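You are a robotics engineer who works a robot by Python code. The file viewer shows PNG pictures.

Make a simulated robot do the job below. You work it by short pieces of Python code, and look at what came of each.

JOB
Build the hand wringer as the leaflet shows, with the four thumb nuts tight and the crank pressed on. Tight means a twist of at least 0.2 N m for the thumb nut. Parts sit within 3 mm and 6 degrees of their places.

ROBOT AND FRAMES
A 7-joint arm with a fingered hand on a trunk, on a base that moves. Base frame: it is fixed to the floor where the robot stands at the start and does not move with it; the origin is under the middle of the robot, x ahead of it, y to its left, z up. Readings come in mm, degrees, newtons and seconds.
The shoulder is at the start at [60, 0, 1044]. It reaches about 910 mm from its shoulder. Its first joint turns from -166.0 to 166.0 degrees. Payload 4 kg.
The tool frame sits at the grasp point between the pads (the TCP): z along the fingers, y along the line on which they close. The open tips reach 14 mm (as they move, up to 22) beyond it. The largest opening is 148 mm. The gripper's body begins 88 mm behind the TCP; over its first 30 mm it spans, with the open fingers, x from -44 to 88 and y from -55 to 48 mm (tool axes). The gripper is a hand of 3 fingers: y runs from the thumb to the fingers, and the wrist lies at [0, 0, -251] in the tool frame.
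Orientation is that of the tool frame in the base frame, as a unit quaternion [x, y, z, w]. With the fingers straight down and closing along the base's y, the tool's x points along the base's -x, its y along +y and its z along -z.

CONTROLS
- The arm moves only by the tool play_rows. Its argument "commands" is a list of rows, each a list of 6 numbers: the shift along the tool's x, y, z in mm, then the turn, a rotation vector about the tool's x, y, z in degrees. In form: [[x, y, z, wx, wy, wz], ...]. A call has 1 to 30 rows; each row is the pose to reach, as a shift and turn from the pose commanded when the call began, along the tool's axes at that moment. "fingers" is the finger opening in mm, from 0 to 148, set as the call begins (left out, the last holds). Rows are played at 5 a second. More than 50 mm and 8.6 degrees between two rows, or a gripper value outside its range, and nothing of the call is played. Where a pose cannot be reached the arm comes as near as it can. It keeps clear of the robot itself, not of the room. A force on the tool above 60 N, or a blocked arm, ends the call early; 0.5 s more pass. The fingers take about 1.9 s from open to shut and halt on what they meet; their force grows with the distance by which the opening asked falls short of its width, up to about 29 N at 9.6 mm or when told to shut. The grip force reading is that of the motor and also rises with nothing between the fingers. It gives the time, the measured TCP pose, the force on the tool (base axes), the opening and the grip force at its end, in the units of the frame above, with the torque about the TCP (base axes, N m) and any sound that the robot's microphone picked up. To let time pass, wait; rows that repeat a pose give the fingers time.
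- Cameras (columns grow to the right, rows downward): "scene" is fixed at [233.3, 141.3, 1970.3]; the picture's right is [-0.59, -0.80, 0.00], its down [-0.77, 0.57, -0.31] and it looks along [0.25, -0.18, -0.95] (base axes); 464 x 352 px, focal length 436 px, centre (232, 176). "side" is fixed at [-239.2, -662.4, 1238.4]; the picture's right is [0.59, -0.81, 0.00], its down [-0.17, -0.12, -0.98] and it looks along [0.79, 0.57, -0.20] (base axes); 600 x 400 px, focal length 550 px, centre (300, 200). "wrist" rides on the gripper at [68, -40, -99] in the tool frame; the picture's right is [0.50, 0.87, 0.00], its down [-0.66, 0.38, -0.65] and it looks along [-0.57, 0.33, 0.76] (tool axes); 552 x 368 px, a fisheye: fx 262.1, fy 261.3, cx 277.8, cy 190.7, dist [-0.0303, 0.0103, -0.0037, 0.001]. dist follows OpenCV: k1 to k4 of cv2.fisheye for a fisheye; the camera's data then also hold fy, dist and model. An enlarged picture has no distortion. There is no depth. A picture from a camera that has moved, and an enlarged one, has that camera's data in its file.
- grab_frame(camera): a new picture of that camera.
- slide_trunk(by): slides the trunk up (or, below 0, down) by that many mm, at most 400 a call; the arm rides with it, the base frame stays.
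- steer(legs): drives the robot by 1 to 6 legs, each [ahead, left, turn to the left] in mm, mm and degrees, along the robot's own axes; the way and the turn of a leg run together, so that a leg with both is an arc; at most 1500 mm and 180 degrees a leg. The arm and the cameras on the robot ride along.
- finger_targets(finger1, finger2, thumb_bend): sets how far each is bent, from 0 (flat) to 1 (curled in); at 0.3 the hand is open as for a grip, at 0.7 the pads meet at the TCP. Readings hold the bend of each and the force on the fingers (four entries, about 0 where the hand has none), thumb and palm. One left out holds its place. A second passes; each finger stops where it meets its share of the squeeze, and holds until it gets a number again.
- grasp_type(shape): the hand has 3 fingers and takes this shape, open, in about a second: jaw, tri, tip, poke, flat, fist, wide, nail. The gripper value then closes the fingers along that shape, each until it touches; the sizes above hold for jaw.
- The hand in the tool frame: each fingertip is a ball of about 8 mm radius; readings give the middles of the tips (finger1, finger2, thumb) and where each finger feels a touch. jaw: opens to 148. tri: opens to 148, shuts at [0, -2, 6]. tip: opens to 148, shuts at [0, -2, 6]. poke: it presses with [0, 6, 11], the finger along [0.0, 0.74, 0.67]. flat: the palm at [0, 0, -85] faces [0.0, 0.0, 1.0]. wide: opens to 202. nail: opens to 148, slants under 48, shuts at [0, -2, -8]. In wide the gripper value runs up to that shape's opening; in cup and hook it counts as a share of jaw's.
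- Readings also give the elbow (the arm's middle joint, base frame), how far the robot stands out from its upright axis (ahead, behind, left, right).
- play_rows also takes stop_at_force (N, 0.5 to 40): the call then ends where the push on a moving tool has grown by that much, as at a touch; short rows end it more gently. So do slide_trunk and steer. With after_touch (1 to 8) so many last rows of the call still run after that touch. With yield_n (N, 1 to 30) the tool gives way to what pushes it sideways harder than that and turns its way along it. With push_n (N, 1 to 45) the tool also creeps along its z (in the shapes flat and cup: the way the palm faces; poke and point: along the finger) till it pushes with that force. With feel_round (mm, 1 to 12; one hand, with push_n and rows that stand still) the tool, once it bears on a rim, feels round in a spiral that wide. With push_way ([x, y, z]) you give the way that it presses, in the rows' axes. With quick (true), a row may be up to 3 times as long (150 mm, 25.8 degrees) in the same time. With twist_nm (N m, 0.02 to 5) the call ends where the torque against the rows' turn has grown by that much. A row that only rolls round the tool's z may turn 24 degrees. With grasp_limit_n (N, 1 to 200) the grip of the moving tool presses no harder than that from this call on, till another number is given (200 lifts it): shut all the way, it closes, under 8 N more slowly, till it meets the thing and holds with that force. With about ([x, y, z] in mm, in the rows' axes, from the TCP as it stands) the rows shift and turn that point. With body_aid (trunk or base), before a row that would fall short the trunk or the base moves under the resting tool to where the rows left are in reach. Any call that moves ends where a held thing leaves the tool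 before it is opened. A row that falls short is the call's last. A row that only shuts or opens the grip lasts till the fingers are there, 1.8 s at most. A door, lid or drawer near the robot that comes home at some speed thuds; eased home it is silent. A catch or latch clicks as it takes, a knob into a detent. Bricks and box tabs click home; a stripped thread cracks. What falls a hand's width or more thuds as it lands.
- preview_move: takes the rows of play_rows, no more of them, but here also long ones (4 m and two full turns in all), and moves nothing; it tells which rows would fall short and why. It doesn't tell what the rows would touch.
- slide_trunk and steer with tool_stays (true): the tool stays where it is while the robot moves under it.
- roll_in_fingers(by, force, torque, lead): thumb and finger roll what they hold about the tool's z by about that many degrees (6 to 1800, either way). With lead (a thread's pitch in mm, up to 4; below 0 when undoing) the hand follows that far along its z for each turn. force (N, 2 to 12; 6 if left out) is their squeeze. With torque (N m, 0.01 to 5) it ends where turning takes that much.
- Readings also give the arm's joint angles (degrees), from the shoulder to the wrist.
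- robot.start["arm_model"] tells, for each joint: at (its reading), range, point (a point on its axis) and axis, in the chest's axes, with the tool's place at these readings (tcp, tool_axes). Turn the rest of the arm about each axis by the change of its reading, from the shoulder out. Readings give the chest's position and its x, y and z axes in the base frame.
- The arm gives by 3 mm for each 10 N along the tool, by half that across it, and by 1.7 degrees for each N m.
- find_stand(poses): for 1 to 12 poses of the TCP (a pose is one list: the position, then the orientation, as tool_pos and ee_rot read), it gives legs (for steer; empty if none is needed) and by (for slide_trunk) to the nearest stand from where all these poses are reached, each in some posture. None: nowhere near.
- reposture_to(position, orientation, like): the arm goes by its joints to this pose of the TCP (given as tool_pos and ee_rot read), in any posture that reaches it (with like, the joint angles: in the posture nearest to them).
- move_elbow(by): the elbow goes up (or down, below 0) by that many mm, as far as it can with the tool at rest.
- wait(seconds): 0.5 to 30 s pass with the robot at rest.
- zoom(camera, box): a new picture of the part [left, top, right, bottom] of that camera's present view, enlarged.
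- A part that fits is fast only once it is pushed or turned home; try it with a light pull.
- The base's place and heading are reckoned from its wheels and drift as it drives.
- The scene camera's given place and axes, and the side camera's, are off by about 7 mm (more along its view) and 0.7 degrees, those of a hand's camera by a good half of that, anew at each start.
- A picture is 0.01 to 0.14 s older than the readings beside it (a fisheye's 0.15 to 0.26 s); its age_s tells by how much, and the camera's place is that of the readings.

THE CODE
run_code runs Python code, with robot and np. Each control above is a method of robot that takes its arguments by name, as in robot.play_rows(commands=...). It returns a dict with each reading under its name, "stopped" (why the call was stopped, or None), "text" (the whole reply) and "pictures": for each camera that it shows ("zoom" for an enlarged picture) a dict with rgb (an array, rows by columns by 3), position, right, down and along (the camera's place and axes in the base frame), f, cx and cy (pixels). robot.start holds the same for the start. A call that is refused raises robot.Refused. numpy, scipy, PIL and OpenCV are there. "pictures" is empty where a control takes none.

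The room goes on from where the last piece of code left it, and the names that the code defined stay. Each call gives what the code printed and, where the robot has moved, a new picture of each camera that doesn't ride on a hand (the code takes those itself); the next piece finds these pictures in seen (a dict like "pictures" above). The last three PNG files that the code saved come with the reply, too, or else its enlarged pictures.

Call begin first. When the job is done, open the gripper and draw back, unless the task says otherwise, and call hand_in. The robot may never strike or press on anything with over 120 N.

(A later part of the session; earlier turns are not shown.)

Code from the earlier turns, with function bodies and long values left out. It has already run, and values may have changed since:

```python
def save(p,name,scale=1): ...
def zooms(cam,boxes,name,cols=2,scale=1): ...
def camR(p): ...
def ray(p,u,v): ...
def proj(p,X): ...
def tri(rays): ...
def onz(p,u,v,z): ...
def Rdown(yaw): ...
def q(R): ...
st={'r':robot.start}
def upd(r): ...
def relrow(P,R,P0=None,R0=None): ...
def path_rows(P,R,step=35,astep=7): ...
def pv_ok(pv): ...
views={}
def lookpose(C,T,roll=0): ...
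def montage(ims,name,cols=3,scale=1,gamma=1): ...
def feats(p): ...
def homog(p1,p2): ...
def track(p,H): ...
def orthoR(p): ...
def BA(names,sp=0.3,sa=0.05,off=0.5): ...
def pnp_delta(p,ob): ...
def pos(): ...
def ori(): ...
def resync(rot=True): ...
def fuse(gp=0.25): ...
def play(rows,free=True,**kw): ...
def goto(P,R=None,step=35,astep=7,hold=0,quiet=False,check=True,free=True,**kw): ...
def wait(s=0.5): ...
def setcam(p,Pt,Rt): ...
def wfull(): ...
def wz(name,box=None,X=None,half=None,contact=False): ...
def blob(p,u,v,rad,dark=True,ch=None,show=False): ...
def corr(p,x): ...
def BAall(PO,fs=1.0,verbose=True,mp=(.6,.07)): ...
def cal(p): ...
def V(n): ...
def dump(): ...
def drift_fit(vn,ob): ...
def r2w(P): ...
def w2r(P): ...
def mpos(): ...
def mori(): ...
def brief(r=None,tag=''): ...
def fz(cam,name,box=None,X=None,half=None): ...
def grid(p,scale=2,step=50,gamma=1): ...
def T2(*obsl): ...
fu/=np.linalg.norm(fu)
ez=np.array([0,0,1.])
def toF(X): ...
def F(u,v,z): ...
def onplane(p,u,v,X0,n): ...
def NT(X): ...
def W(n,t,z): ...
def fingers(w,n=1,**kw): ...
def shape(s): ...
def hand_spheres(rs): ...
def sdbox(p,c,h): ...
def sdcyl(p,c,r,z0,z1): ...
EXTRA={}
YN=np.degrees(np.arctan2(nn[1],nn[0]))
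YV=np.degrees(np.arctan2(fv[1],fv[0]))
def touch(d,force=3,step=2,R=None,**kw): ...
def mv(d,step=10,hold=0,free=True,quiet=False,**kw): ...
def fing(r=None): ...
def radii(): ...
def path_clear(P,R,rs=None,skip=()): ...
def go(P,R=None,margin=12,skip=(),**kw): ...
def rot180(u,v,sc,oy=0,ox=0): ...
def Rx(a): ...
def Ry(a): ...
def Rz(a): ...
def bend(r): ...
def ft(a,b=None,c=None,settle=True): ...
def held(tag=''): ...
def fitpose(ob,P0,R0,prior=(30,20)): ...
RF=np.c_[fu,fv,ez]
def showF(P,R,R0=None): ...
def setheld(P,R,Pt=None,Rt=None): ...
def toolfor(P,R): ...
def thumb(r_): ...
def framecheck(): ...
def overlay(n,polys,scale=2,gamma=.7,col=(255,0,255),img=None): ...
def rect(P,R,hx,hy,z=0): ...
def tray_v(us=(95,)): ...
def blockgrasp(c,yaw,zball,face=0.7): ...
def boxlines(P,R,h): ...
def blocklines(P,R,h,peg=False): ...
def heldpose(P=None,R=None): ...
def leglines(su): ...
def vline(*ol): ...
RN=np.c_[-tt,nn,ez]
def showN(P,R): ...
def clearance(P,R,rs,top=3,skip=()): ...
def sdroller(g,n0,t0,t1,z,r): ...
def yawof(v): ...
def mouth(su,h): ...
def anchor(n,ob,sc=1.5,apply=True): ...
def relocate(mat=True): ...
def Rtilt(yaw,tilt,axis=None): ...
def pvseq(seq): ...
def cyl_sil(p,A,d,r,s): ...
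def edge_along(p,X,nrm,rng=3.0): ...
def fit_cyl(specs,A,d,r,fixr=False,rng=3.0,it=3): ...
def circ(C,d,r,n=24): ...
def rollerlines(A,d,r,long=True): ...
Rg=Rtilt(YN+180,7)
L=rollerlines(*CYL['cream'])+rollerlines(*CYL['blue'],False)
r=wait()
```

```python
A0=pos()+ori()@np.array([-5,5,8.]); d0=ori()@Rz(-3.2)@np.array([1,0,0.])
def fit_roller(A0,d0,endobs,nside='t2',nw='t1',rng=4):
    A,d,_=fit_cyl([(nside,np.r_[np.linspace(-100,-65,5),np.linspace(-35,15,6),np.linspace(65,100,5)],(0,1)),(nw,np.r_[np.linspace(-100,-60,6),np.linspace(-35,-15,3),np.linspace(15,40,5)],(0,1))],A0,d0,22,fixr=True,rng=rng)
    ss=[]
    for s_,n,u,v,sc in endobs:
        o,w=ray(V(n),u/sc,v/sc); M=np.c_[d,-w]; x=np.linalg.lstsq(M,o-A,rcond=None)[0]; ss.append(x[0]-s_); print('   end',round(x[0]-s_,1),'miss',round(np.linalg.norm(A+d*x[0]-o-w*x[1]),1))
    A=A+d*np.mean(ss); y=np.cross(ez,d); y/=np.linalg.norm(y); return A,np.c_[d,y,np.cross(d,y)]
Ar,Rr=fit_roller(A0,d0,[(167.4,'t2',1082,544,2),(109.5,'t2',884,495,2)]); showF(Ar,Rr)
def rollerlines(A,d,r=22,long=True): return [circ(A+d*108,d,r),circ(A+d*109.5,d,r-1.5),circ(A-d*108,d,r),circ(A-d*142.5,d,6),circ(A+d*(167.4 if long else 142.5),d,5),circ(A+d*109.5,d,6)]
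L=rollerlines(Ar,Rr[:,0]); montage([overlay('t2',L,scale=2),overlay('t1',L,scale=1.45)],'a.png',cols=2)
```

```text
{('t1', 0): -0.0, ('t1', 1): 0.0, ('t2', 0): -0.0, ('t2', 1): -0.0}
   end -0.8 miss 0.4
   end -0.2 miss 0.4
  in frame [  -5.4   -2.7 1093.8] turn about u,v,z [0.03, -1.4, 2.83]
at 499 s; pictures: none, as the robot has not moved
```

View /workdir/runs/start0/a.png

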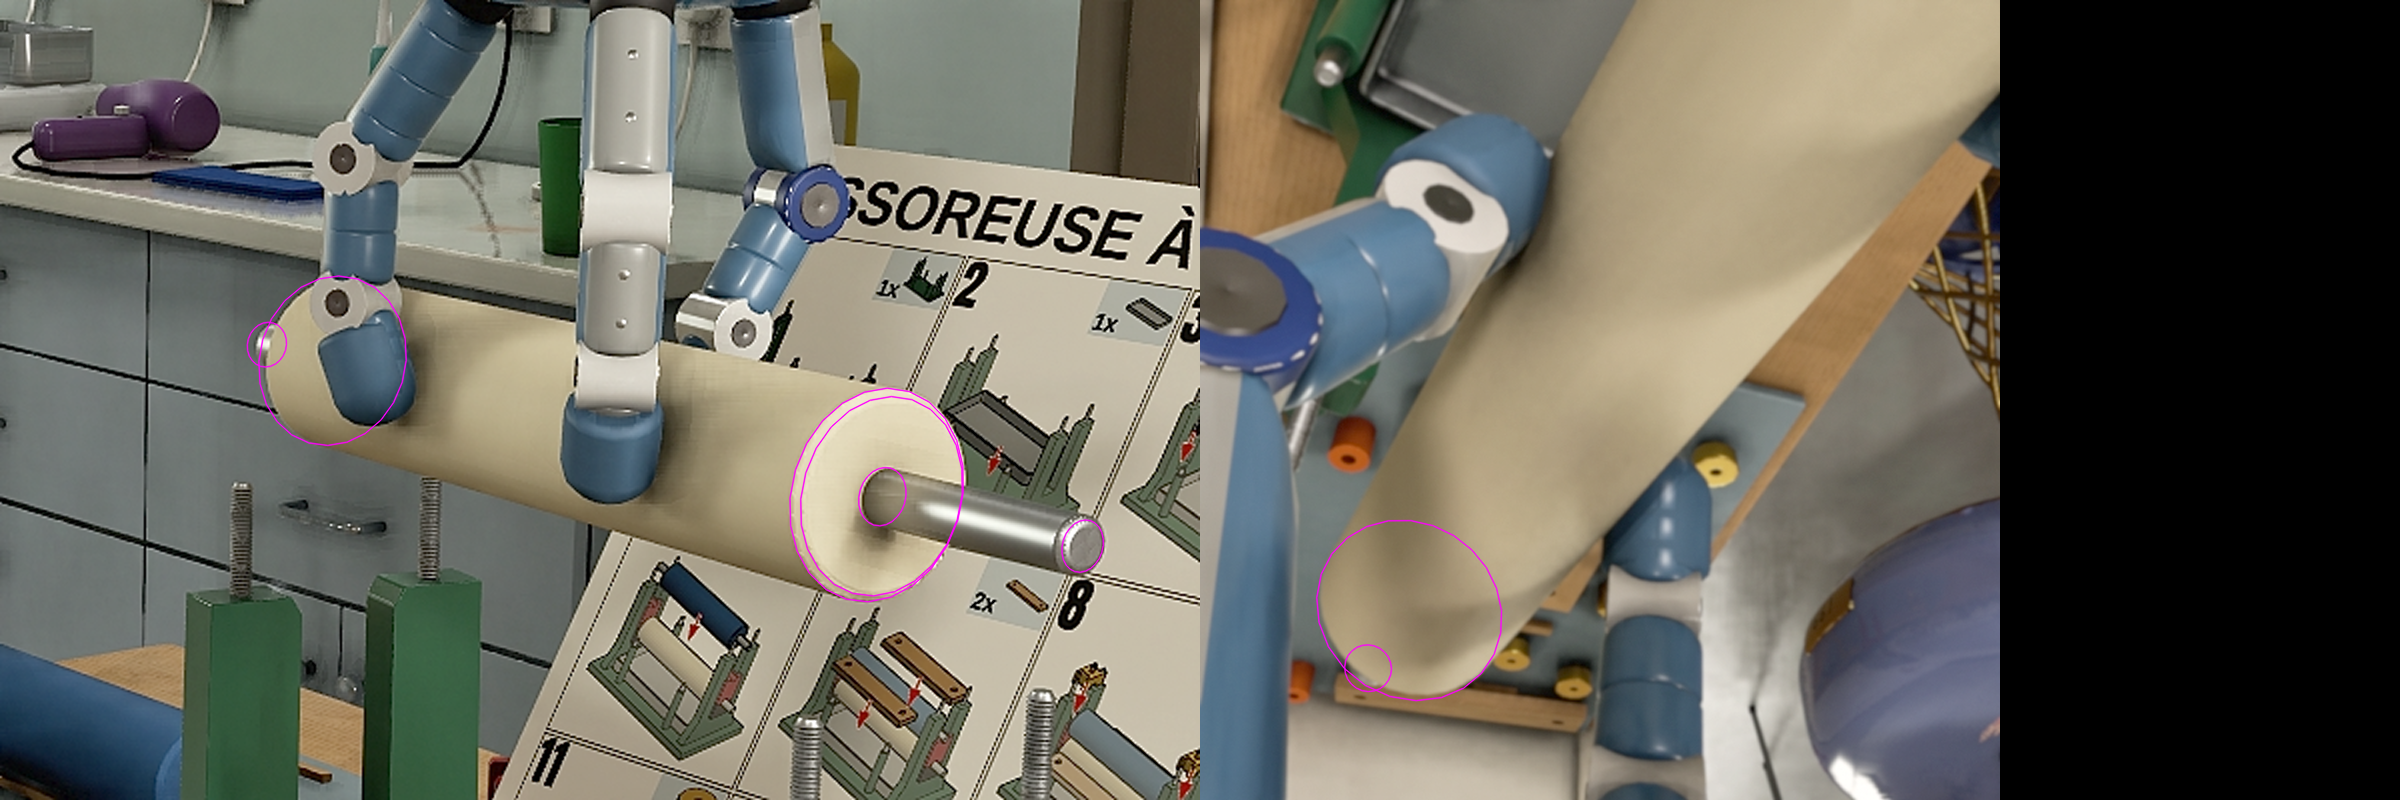

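```python
def rollerlines(A,d,r=22,long=True): return [circ(A+d*106.5,d,r),circ(A+d*108,d,r-1.5),circ(A-d*106.5,d,r),circ(A-d*140,d,6),circ(A+d*(166 if long else 141),d,5),circ(A+d*108,d,6)]
Ar=Ar+Rr[:,0]*1.5; setheld(Ar,Rr)
P,R=toolfor(F(0,0,1090),RF); go(P,R,step=4,astep=1,margin=3); held()
P,R=toolfor(F(0,0,975),RF); r=go(P,R,step=5,margin=3,stop_at_force=3.5); held(); r=wait(); fing(r); print(r['joint angles'])
fz('side','t2',X=F(0,0,975),half=62); wz('t1',box=[178,110,378,310]); fz('scene','t3',X=F(-110,0,975),half=29)
A_,R_=heldpose(); L=rollerlines(A_,R_[:,0])
montage([overlay('t2',L,scale=2),overlay('t1',L,scale=1.45)],'a.png',cols=1); montage([overlay('t3',L,scale=2)],'b.png',cols=1)
```

```text
t 500.1 pos [ 499.2 -316.8 1100.5] F [ 0.1 -0.3 -5.4] T [-0.03, -0.01, -0.04] w 55.4 gf 21.2 elb_nt 260 -60 stop None 
 t 505.3 pos [ 499.5 -317.3  985.7] F [-1.1 -0.7 -5.8] T [-0.03, -0.02, 0.01] w 54.9 gf 21.4 elb_nt 257 -89 stop None 
   w 54.9 gf 21.5 ff [10.9, 10.2, 0.0, 0.1, 21.8, 0.0] tips [[47.1, 29.8, 5.8], [-43.9, 34.9, 5.7], [-0.2, -20.8, 9.3]] touch [[48.1, 24.7, 7.2], [-44.1, 29.1, 6.8], [-0.4, -16.0, 9.0]] F [-0.31, 0.21, -6.43]
[76.7, 64.0, 73.8, 82.8, -60.4, 78.6, -166.6]
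at 506 s; pictures: scene, side, a.png, b.png
```

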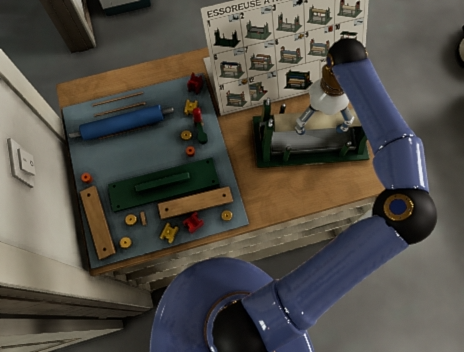

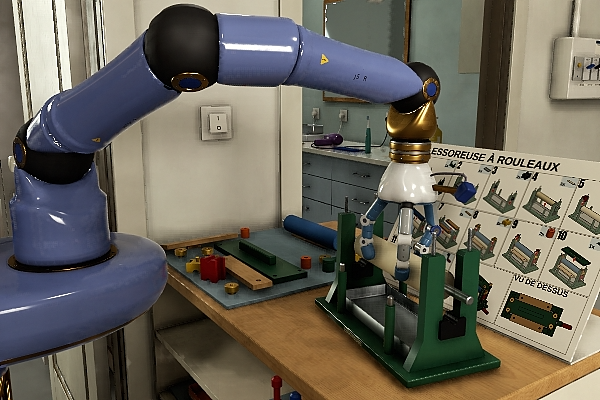

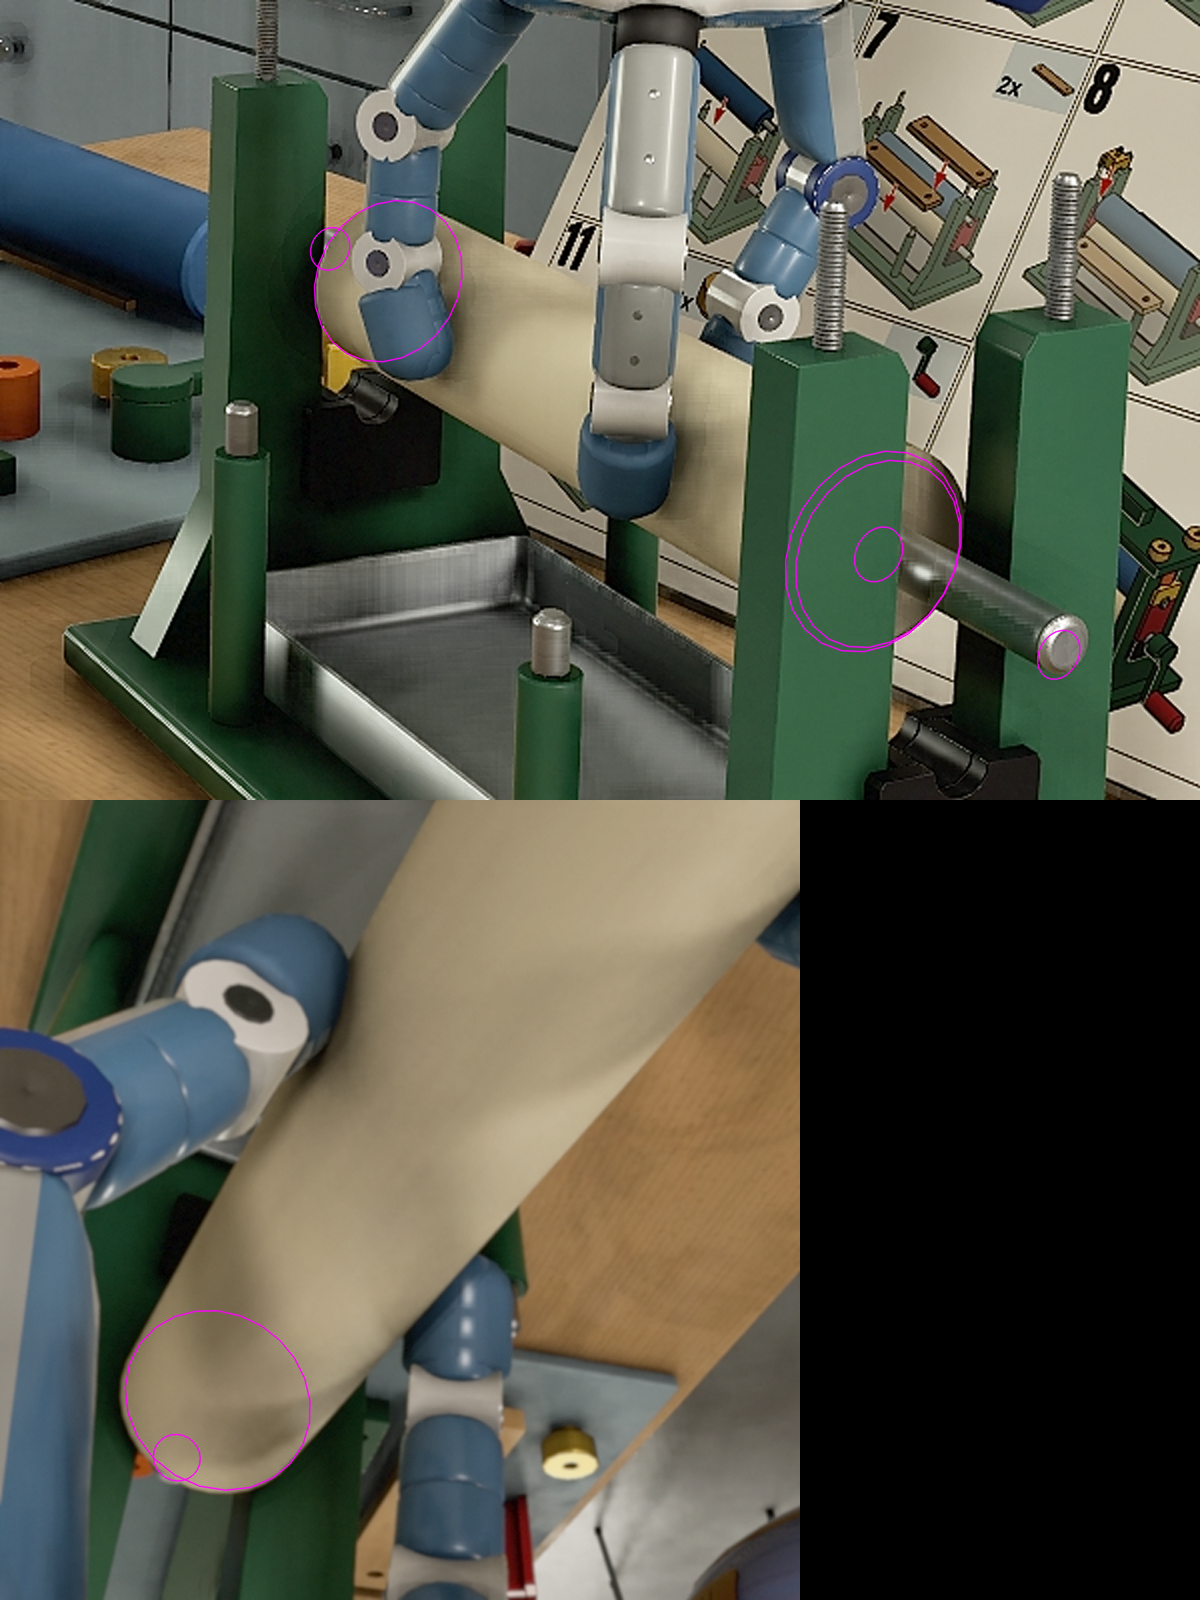

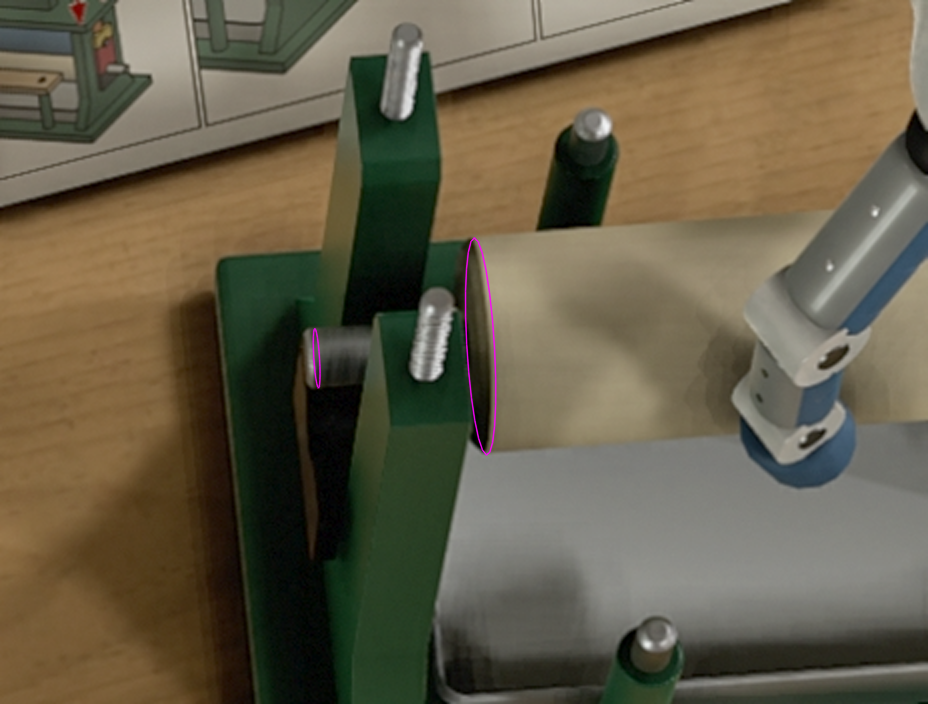

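```python
P,R=toolfor(F(0,0,946),RF); r=go(P,R,step=2,margin=3,stop_at_force=3,free=False); held()
if not r['stopped']:
    r=touch([0,0,-9],force=3,step=0.6)
r=wait(); fing(r); print(toF(heldpose(mpos(),ori())[0]))
for k in range(4):
    if r['mean force'][2]>-1: break
    mv([0,0,-1],hold=1,quiet=True,free=False); r=wait(); print(r['mean force'],r['wrist_torque'],toF(heldpose(mpos(),ori())[0]))
fz('side','t2',X=F(125,0,940),half=33); fz('scene','t3',X=F(-110,0,945),half=29)
L=rollerlines(F(0,0,940.5),fu); montage([overlay('t2',L,scale=1.5,gamma=.5),overlay('t3',L,scale=1.7,gamma=.5)],'a.png',cols=2)
```

```text
t 509.2 pos [ 498.9 -317.1  957.2] F [ 0.2  0.2 -6.1] T [0.03, -0.02, -0.03] w 54.9 gf 20.8 elb_nt 256 -91 stop None 
 t 512.6 pos [ 499.  -317.2  949.5] F [-0.3  0.5 -5.1] T [0.06, -0.08, -0.01] w 54.8 gf 21.4 elb_nt 261 -92 stop stopped in row 14: the force on the tool changed by as much as was asked; the commanded pose now lies on the row's line, as far along as the tool got {'stopped in row 14': "the force on the tool changed by as much as was asked; the commanded pose now lies on the row's line, as far along as the tool got"}
   w 54.8 gf 21.7 ff [10.8, 10.1, 0.0, 0.0, 21.7, 0.1] tips [[47.1, 29.8, 5.8], [-43.9, 34.9, 5.7], [-0.2, -20.8, 9.3]] touch [[47.6, 23.8, 7.0], [-43.6, 28.6, 7.2], [-0.6, -16.0, 9.0]] F [-0.26, 0.08, -4.96]
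[ -1.7   0.6 939.2]
[-0.78, 0.38, -2.35] [0.05, -0.04, 0.01] [ -1.7   0.6 939. ]
[-0.02, -0.42, -2.04] [-0.02, -0.06, 0.0] [ -1.7   0.6 939. ]
[0.13, 0.23, 0.24] [0.08, -0.01, 0.02] [ -1.6   0.7 938.8]
at 516 s; pictures: scene, side, a.png
```

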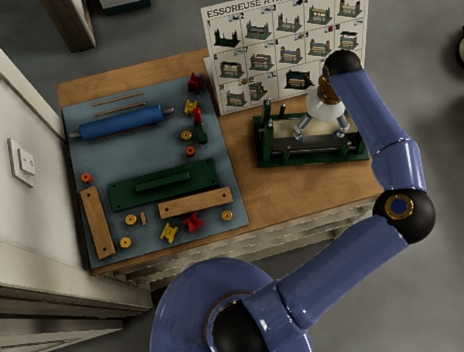

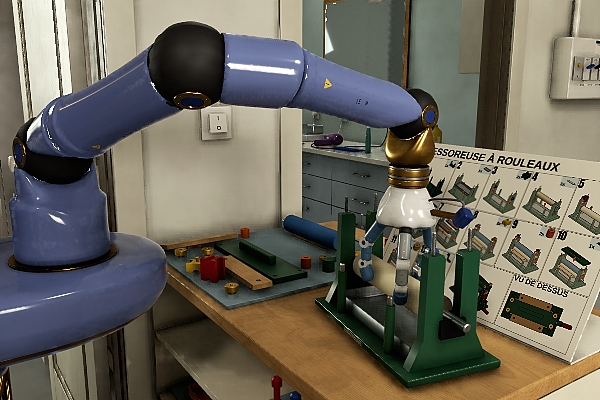

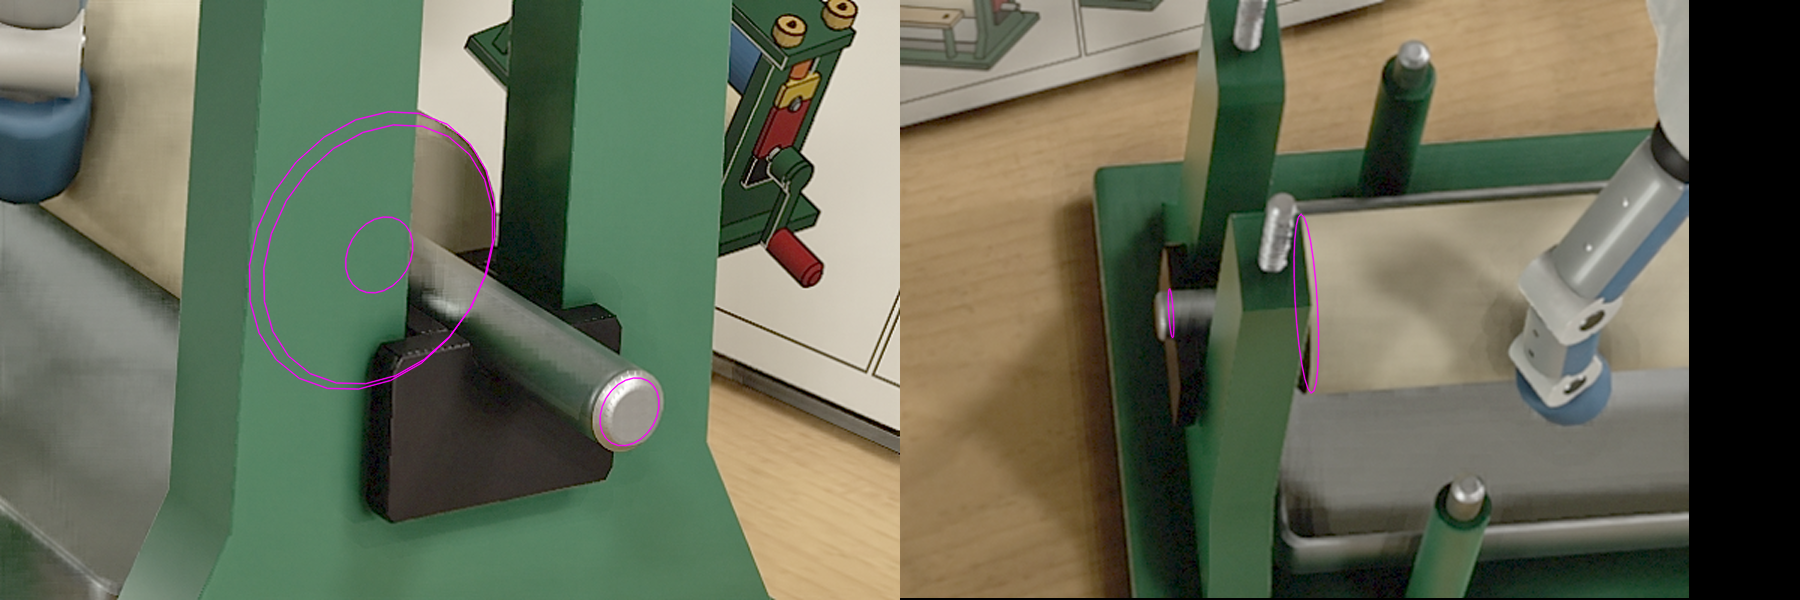

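```python
r=ft(bend(72),bend(72),bend(24)); fing(r); brief(r)
r=ft(bend(76),bend(76),bend(36)); fing(r)
if max(r['finger forces'])<0.5:
    r=go(pos()+[0,0,40],step=4,margin=2,stop_at_force=3); fing(r)
    go(pos()+[0,0,115],step=20,margin=3)
    go(F(0,0,1110),Rdown(YV+90)); print(st['r']['joint angles'])
EXTRA['creamF']=lambda f,g: np.minimum(sdcyl(f[:,[1,2,0]],[0,940.5],22,-108,108),sdcyl(f[:,[1,2,0]],[0,940.5],6,-143,167))
fz('side','t2',X=F(125,0,940),half=33); fz('side','t3',X=F(-110,0,945),half=33); framecheck()
montage([overlay('t2',L,scale=1.5,gamma=.5),overlay('t3',L,scale=1.5,gamma=.5)],'a.png',cols=2)
```

```text
w 73.4 gf 0.8 ff [0.0, 1.1, 0.0, 0.0, 0.1, 0.0] tips [[62.5, 37.1, 6.2], [-62.8, 37.2, 6.8], [0.6, -25.0, 5.5]] touch [None, [-61.5, 29.7, 6.0], None] F [-0.75, 1.59, 0.13]
 t 518.7 pos [ 498.4 -317.5  946.2] F [-1.2  1.5  0. ] T [0.05, 0.01, 0.04] w 73.4 gf 0.8 elb_nt 258 -94 stop None 
   w 85.6 gf 0.1 ff [0.0, 0.2, 0.0, 0.0, 0.1, 0.0] tips [[66.2, 38.3, 6.2], [-66.0, 39.0, 5.9], [-0.2, -36.9, 5.7]] touch None F [0.12, 0.27, 0.03]
 t 522.9 pos [ 498.4 -318.2  986.5] F [-0.3  0.2 -0.4] T [-0.01, -0.02, 0.0] w 85.6 gf 0.1 elb_nt 259 -85 stop None 
   w 85.6 gf 0.1 ff [0.0, 0.0, 0.0, 0.0, 0.1, 0.1] tips [[66.2, 38.3, 6.2], [-66.0, 37.7, 6.8], [-0.2, -36.9, 5.7]] touch None F [-0.3, 0.2, -0.4]
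 t 524.4 pos [ 498.9 -317.8 1102. ] F [-0.2  0.5 -0.9] T [-0.02, 0.01, 0.02] w 85.6 gf 0.1 elb_nt 263 -61 stop None 
 t 527.4 pos [ 495.1 -308.9 1110.2] F [ 0.3 -0.1  0.2] T [0.01, 0.0, 0.0] w 85.6 gf 0.2 elb_nt 263 -25 stop None 
[72.7, 45.6, 65.2, 74.8, -40.6, 83.9, -89.3]
frame shift px (0.23 mm each): [(0, 0.97), (0, 0.98), (0, 0.83), (0, 0.87)]
at 527 s; pictures: scene, side, a.png
```

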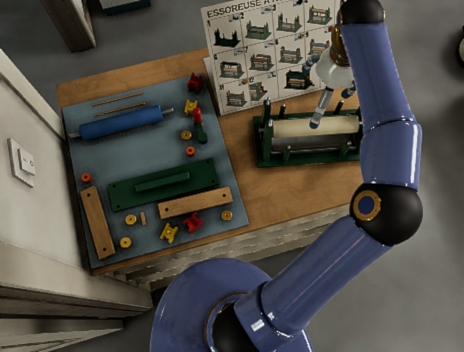

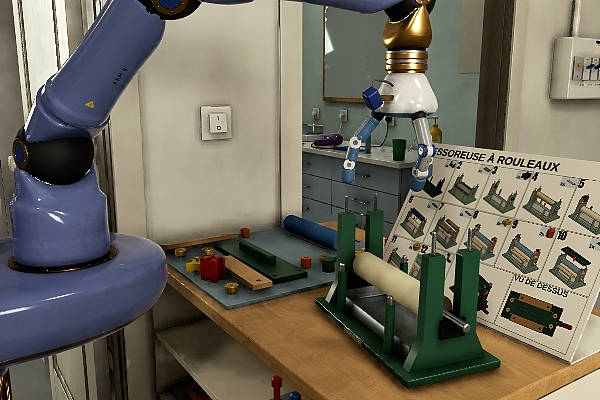

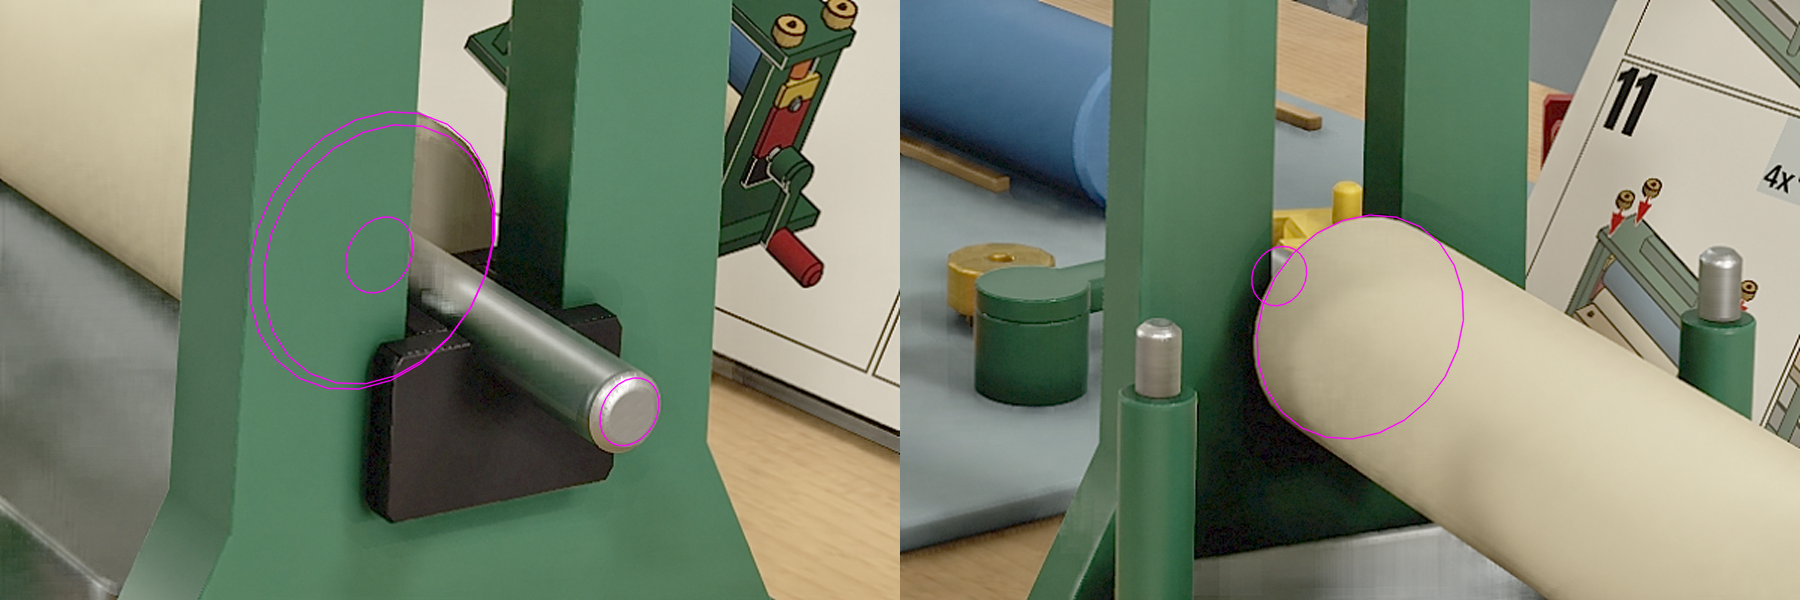

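```python
fz('scene','sN',X=W(425,278,900),half=29); fz('side','dN',X=W(425,278,895),half=33); fz('scene','sFar',X=W(765,160,900),half=29)
shape('jaw')
go(W(440,250,1100),Rdown(50)); go(W(440,270,990),Rdown(50)); wait(); wz('k0',X=W(422,275,895),half=75); print(st['r']['joint angles'])
montage([views['sN'],views['dN'],views['sFar'],views['k0']],'a.png',cols=2,scale=1.6,gamma=.6)
```

```text
t 531.3 pos [ 499.4   80.4 1099.7] F [-1.  -1.7  0. ] T [-0.04, -0.01, -0.01] w 147.5 gf 0.1 elb_nt 169 122 stop None 
 t 532.6 pos [505.7  98.2 988. ] F [-0.4  0.2 -0.5] T [0.01, 0.02, -0.01] w 147.5 gf 0.1 elb_nt 208 287 stop None 
[104.2, -13.3, 113.7, 136.9, 19.3, 39.3, -75.7]
at 533 s; pictures: scene, side, a.png
```

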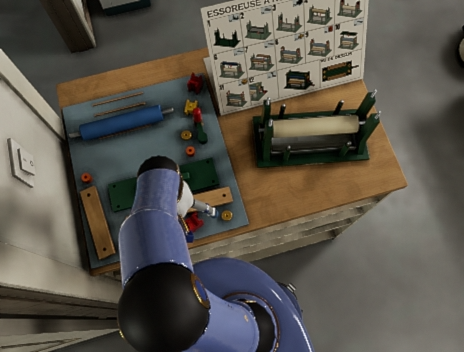

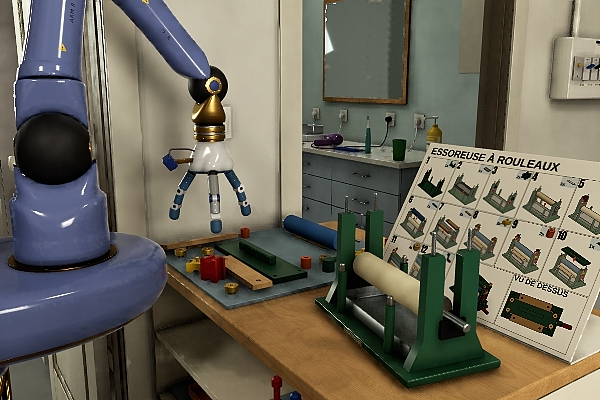

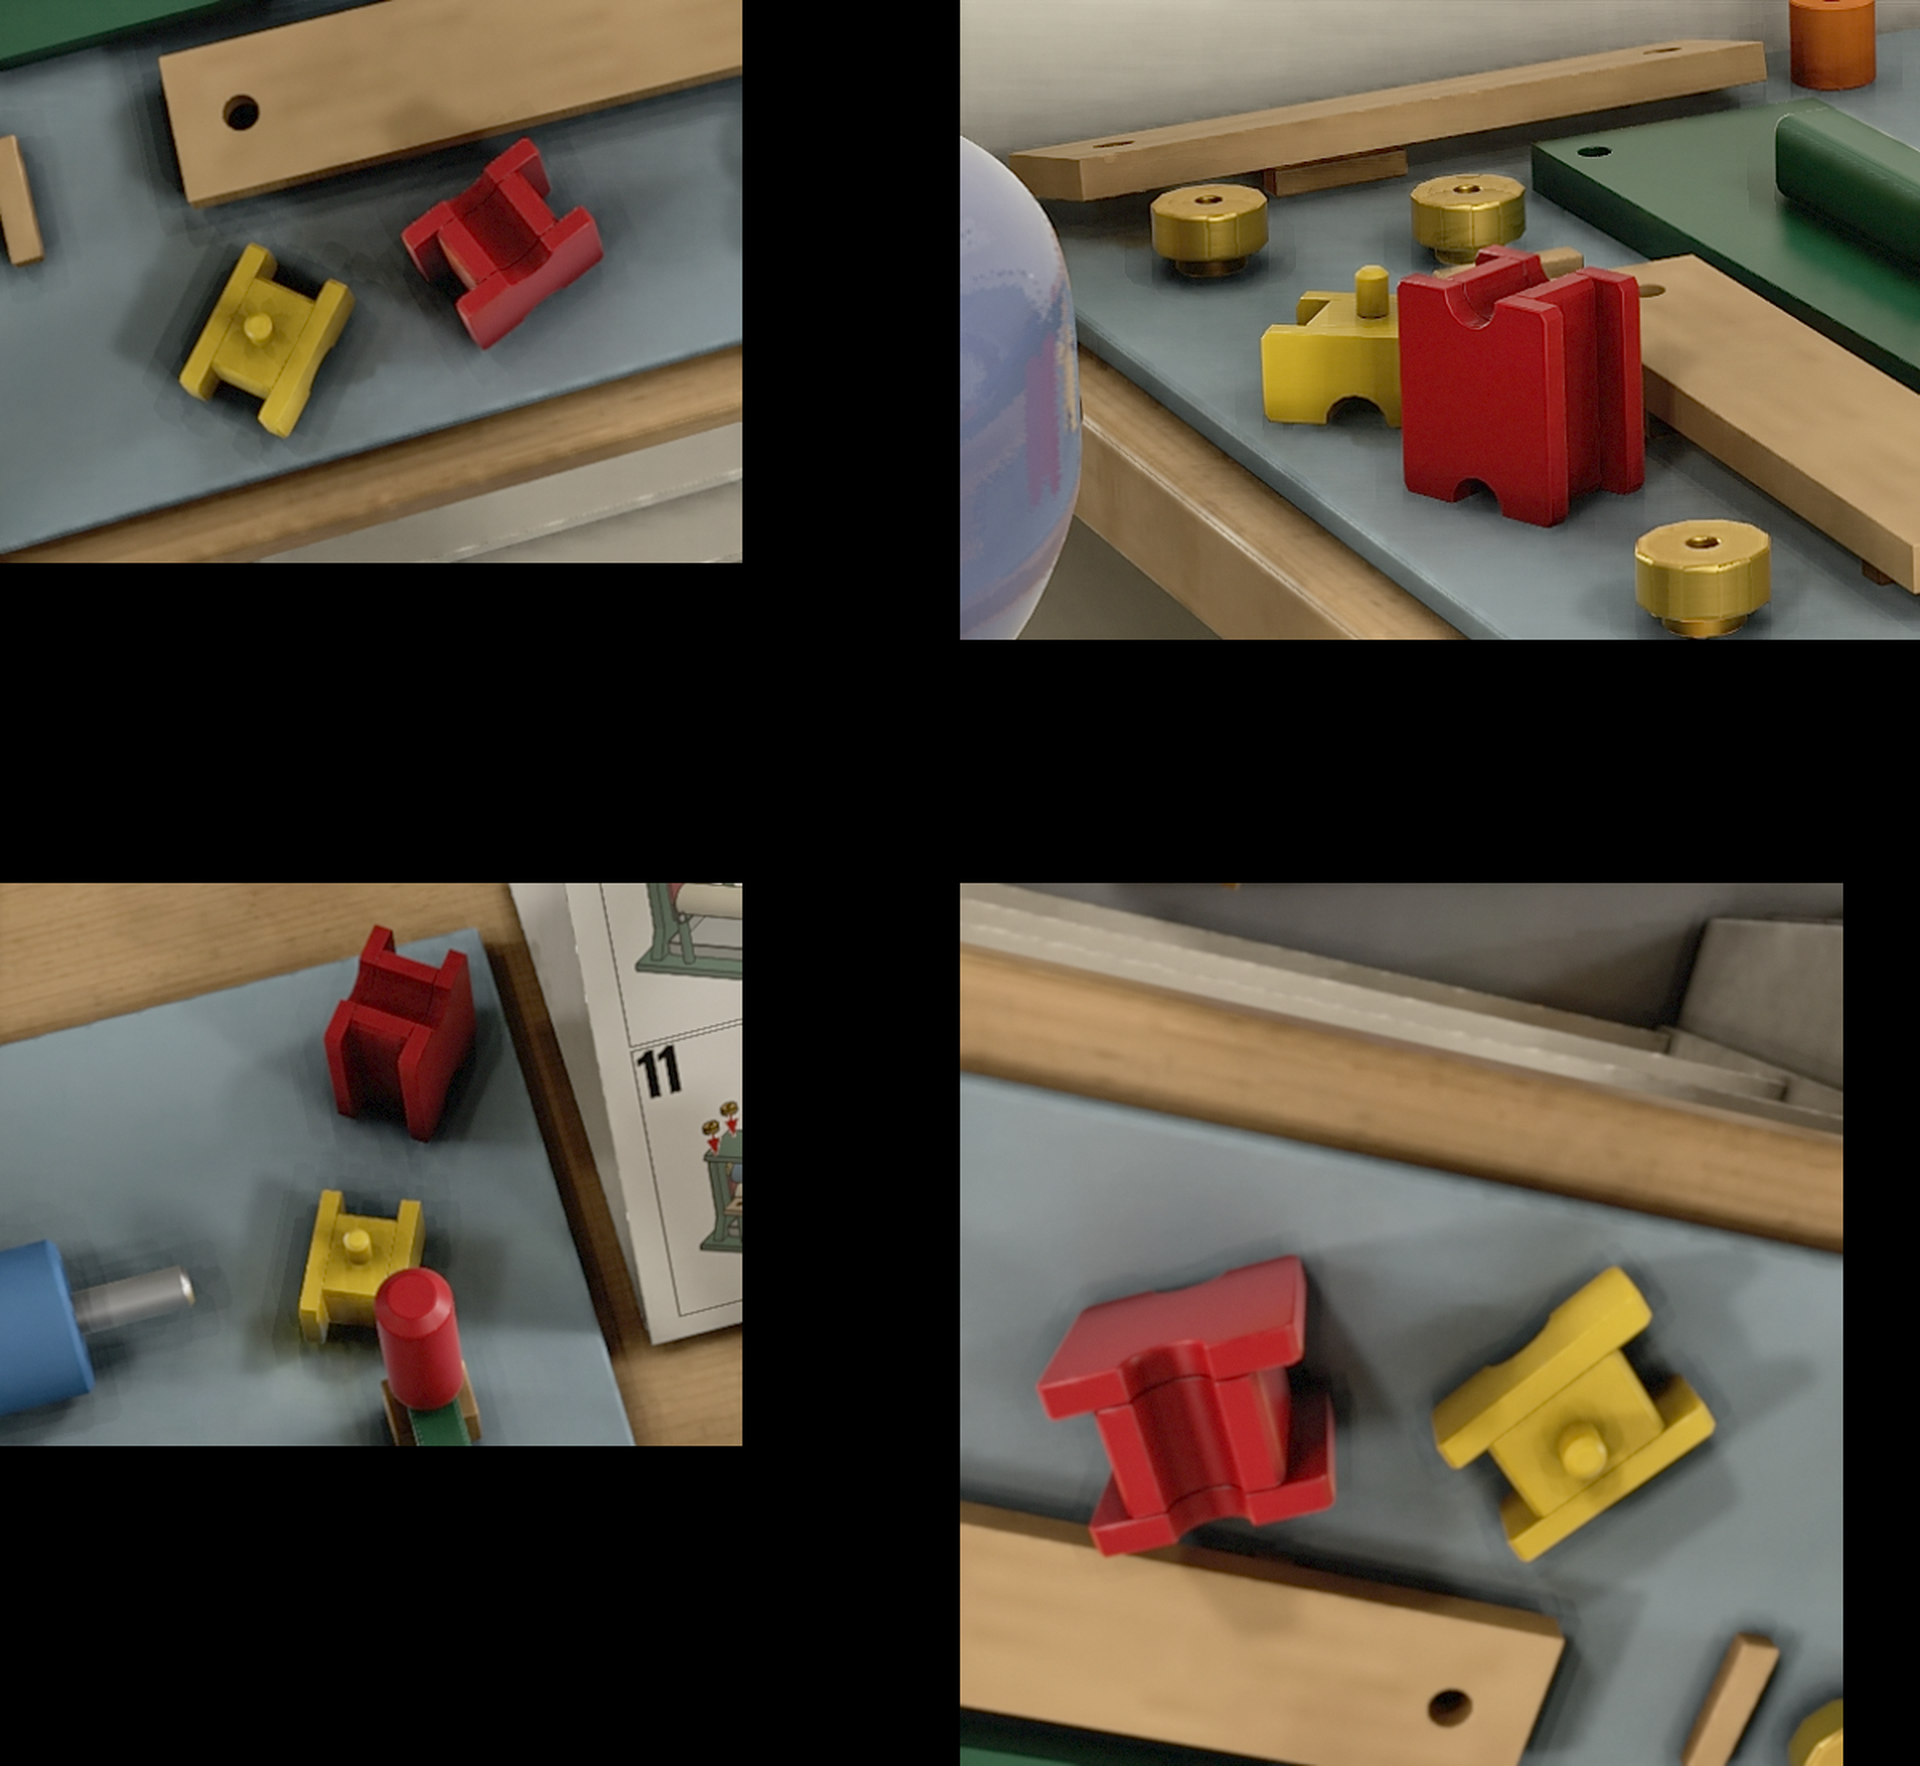

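```python
hr=45
Pb,Rb=fitpose([((13.8,-18.6,0),'sN',470,322,1.6),((13.8,18.6,0),'sN',590,222,1.6),((-13.8,-18.6,0),'sN',405,236,1.6),((-13.8,18.6,0),'sN',522,141,1.6),
((13.8,-18.6,0),'dN',445,282,1.6),((13.8,18.6,0),'dN',584,308,1.6),
((13.8,18.6,0),'k0',85,507,1.6),((13.8,-18.6,0),'k0',333,444,1.6),((-13.8,18.6,0),'k0',145,672,1.6),((-13.8,-18.6,0),'k0',368,624,1.6),((13.8,6.8,0),'k0',164,485,1.6),((13.8,-6.8,0),'k0',247,464,1.6),((-13.8,6.8,0),'k0',218,657,1.6),((-13.8,-6.8,0),'k0',295,641,1.6)],W(430,250,914),Rz(-65)@RN); showN(Pb,Rb)
print('bottom z',onplane(V('dN'),450/1.6,491/1.6,Pb+Rb[:,0]*13.8,Rb[:,0])[2],onplane(V('dN'),585/1.6,526/1.6,Pb+Rb[:,0]*13.8,Rb[:,0])[2])
Py,Ry_=fitpose([((13.8,-18.6,0),'sN',277,429,1.6),((13.8,18.6,0),'sN',347,289,1.6),((-13.8,-18.6,0),'sN',181,379,1.6),((-13.8,18.6,0),'sN',250,243,1.6),((13.8,-18.6,0),'dN',306,335,1.6),
((-13.8,18.6,0),'k0',565,677,1.6),((-13.8,-18.6,0),'k0',752,548,1.6),((13.8,18.6,0),'k0',480,560,1.6),((13.8,-18.6,0),'k0',672,416,1.6)],W(420,308,888),Rz(-40)@RN,prior=(30,30,30,.5,.5,20)); showN(Py,Ry_)
print('peg',NT(T2(('sN',257,326,1.6),('dN',412,269,1.6),('k0',623,573,1.6))[0]))
RED2=(Pb,Rb);YEL2=(Py,Ry_)
montage([overlay(n,blocklines(Pb,Rb,hr)+blocklines(Py,Ry_,20),scale=1.4,gamma=.6) for n in('dN','k0')],'a.png',cols=2)
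Pg,Rg=blockgrasp(Pb,yawof(-Rb[:,0]),Pb[2]-13,face=0); print(yawof(-Rb[:,0]),clearance(Pg,Rg,[28,28,41],4),pvseq([(Pg,Rg)])['text'][:100])
```

```text
fit residuals [1.6 0.7 1.1 1.  1.3 1.3 0.5 0.7 1.1 0.4 0.8 0.8 0.4 0.8]
  n,t,z [425.6 243.  911.7] turn [ -0.1  -4.6 -67. ]
bottom z 869.7324950890804 869.8947540248262
  fit residuals [1.6 1.  0.9 1.5 0.6 0.9 1.  1.2 0.7]
  n,t,z [421.2 308.  886.6] turn [  0.   -0.1 -41.1]
peg [421.1 307.7 897.5]
2.406080591937751 [(5.7, 'board1', 12), (8.8, 'yel2', 2), (22.7, 'mat', 2), (42.7, 'bar', 12)] every row is in reach
fingertips at the last pose, as now bent (base frame): [[538.0, 157.0, 899.0],
at 533 s; pictures: scene, side, a.png
```

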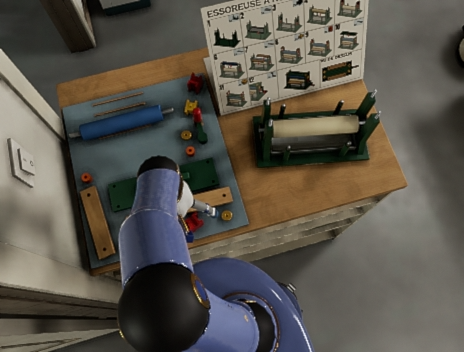

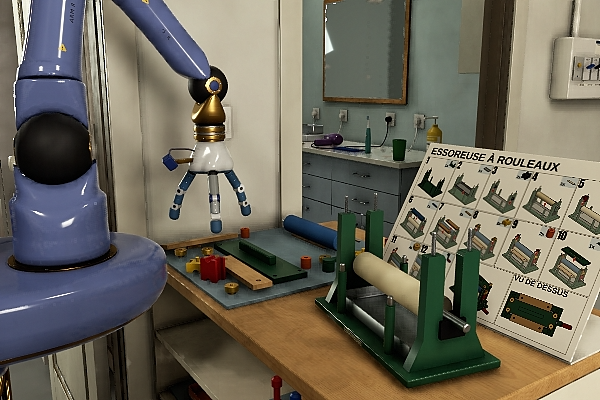

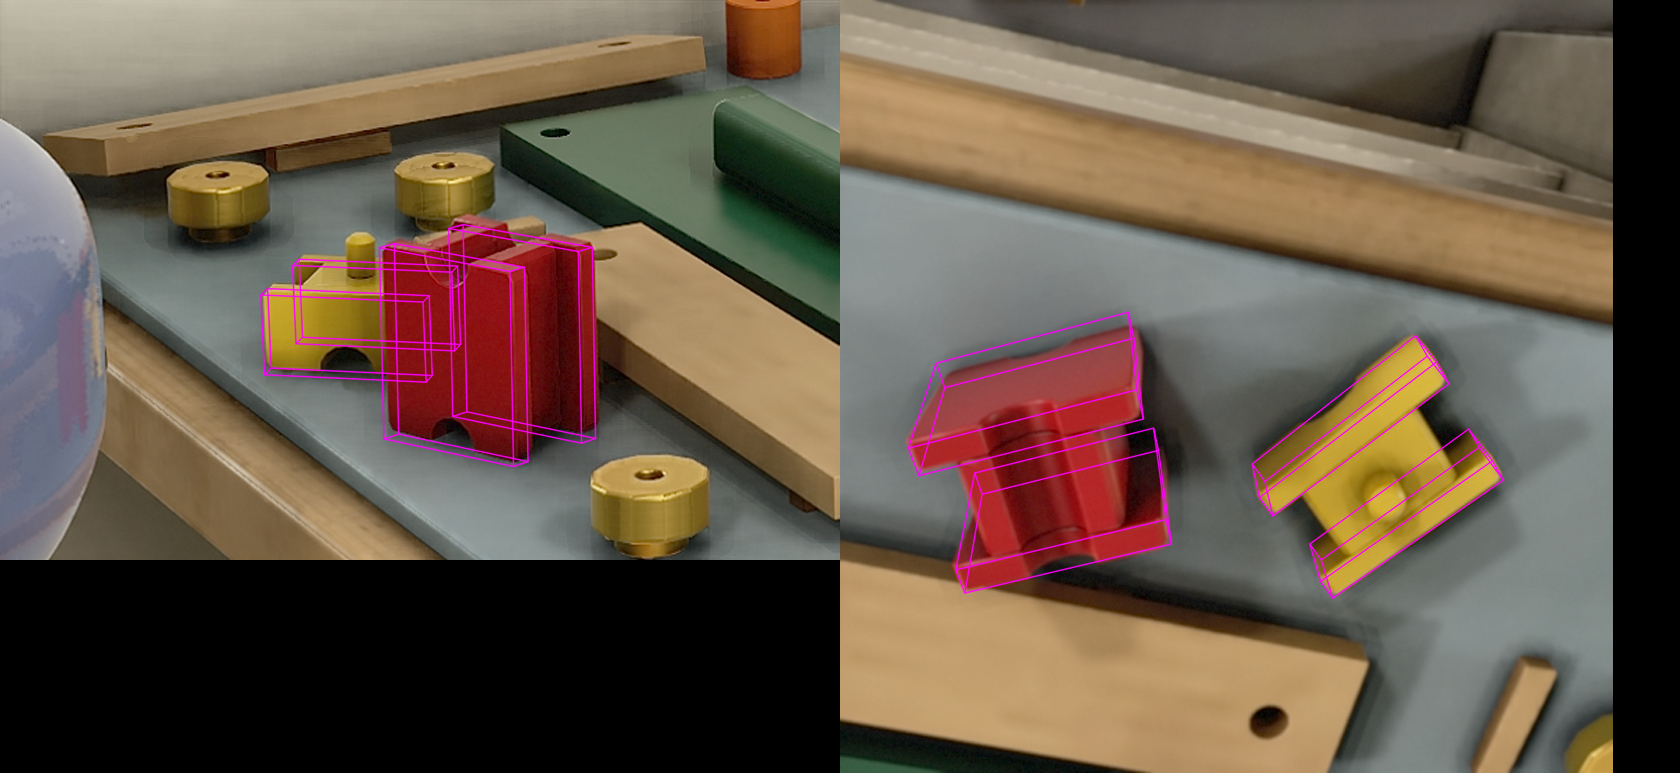

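```python
hr=43.7
def pick_block(Pb,Rb,depth,h,face=0,above=25,margin=1,yaw=None):
    Pg,Rg=blockgrasp(Pb,yawof(-Rb[:,0]) if yaw is None else yaw,Pb[2]-depth,face=face); print(clearance(Pg,Rg,[27,27,42],4))
    play([[0]*6],grasp_limit_n=10); r=ft(bend(27),bend(27),bend(42)); 
    go(Pg+[0,0,above+depth],Rg,step=20,margin=5); wait()
    p=wz('t1',box=[178,70,378,270]); montage([overlay('t1',blocklines(Pb,Rb,h),gamma=.5,scale=1.3)],'a.png',cols=1)
    return Pg,Rg
def close_block(Pg,Rg,margin=1):
    r=go(Pg,Rg,step=3,margin=margin,stop_at_force=2.5); fing(r)
    if r['stopped']: raise RuntimeError('touched')
    r=ft(bend(21),bend(21),bend(41)); fing(r)
    r=ft(bend(10),bend(10),bend(27.5)); fing(r)
Pb[2]=913; Rb=Rz(-67)@RN
Pg,Rg=pick_block(Pb,Rb,11.5,hr)
```

```text
[(8.5, 'board1', 12), (11.0, 'yel2', 2), (25.5, 'mat', 2), (44.9, 'bar', 12)]
 t 538.5 pos [498.5  78.6 944.7] F [ 0.3  0.8 -0.2] T [-0.04, 0.0, 0.02] w 46.0 gf 0.1 elb_nt 244 344 stop None
at 539 s; pictures: scene, side, a.png
```

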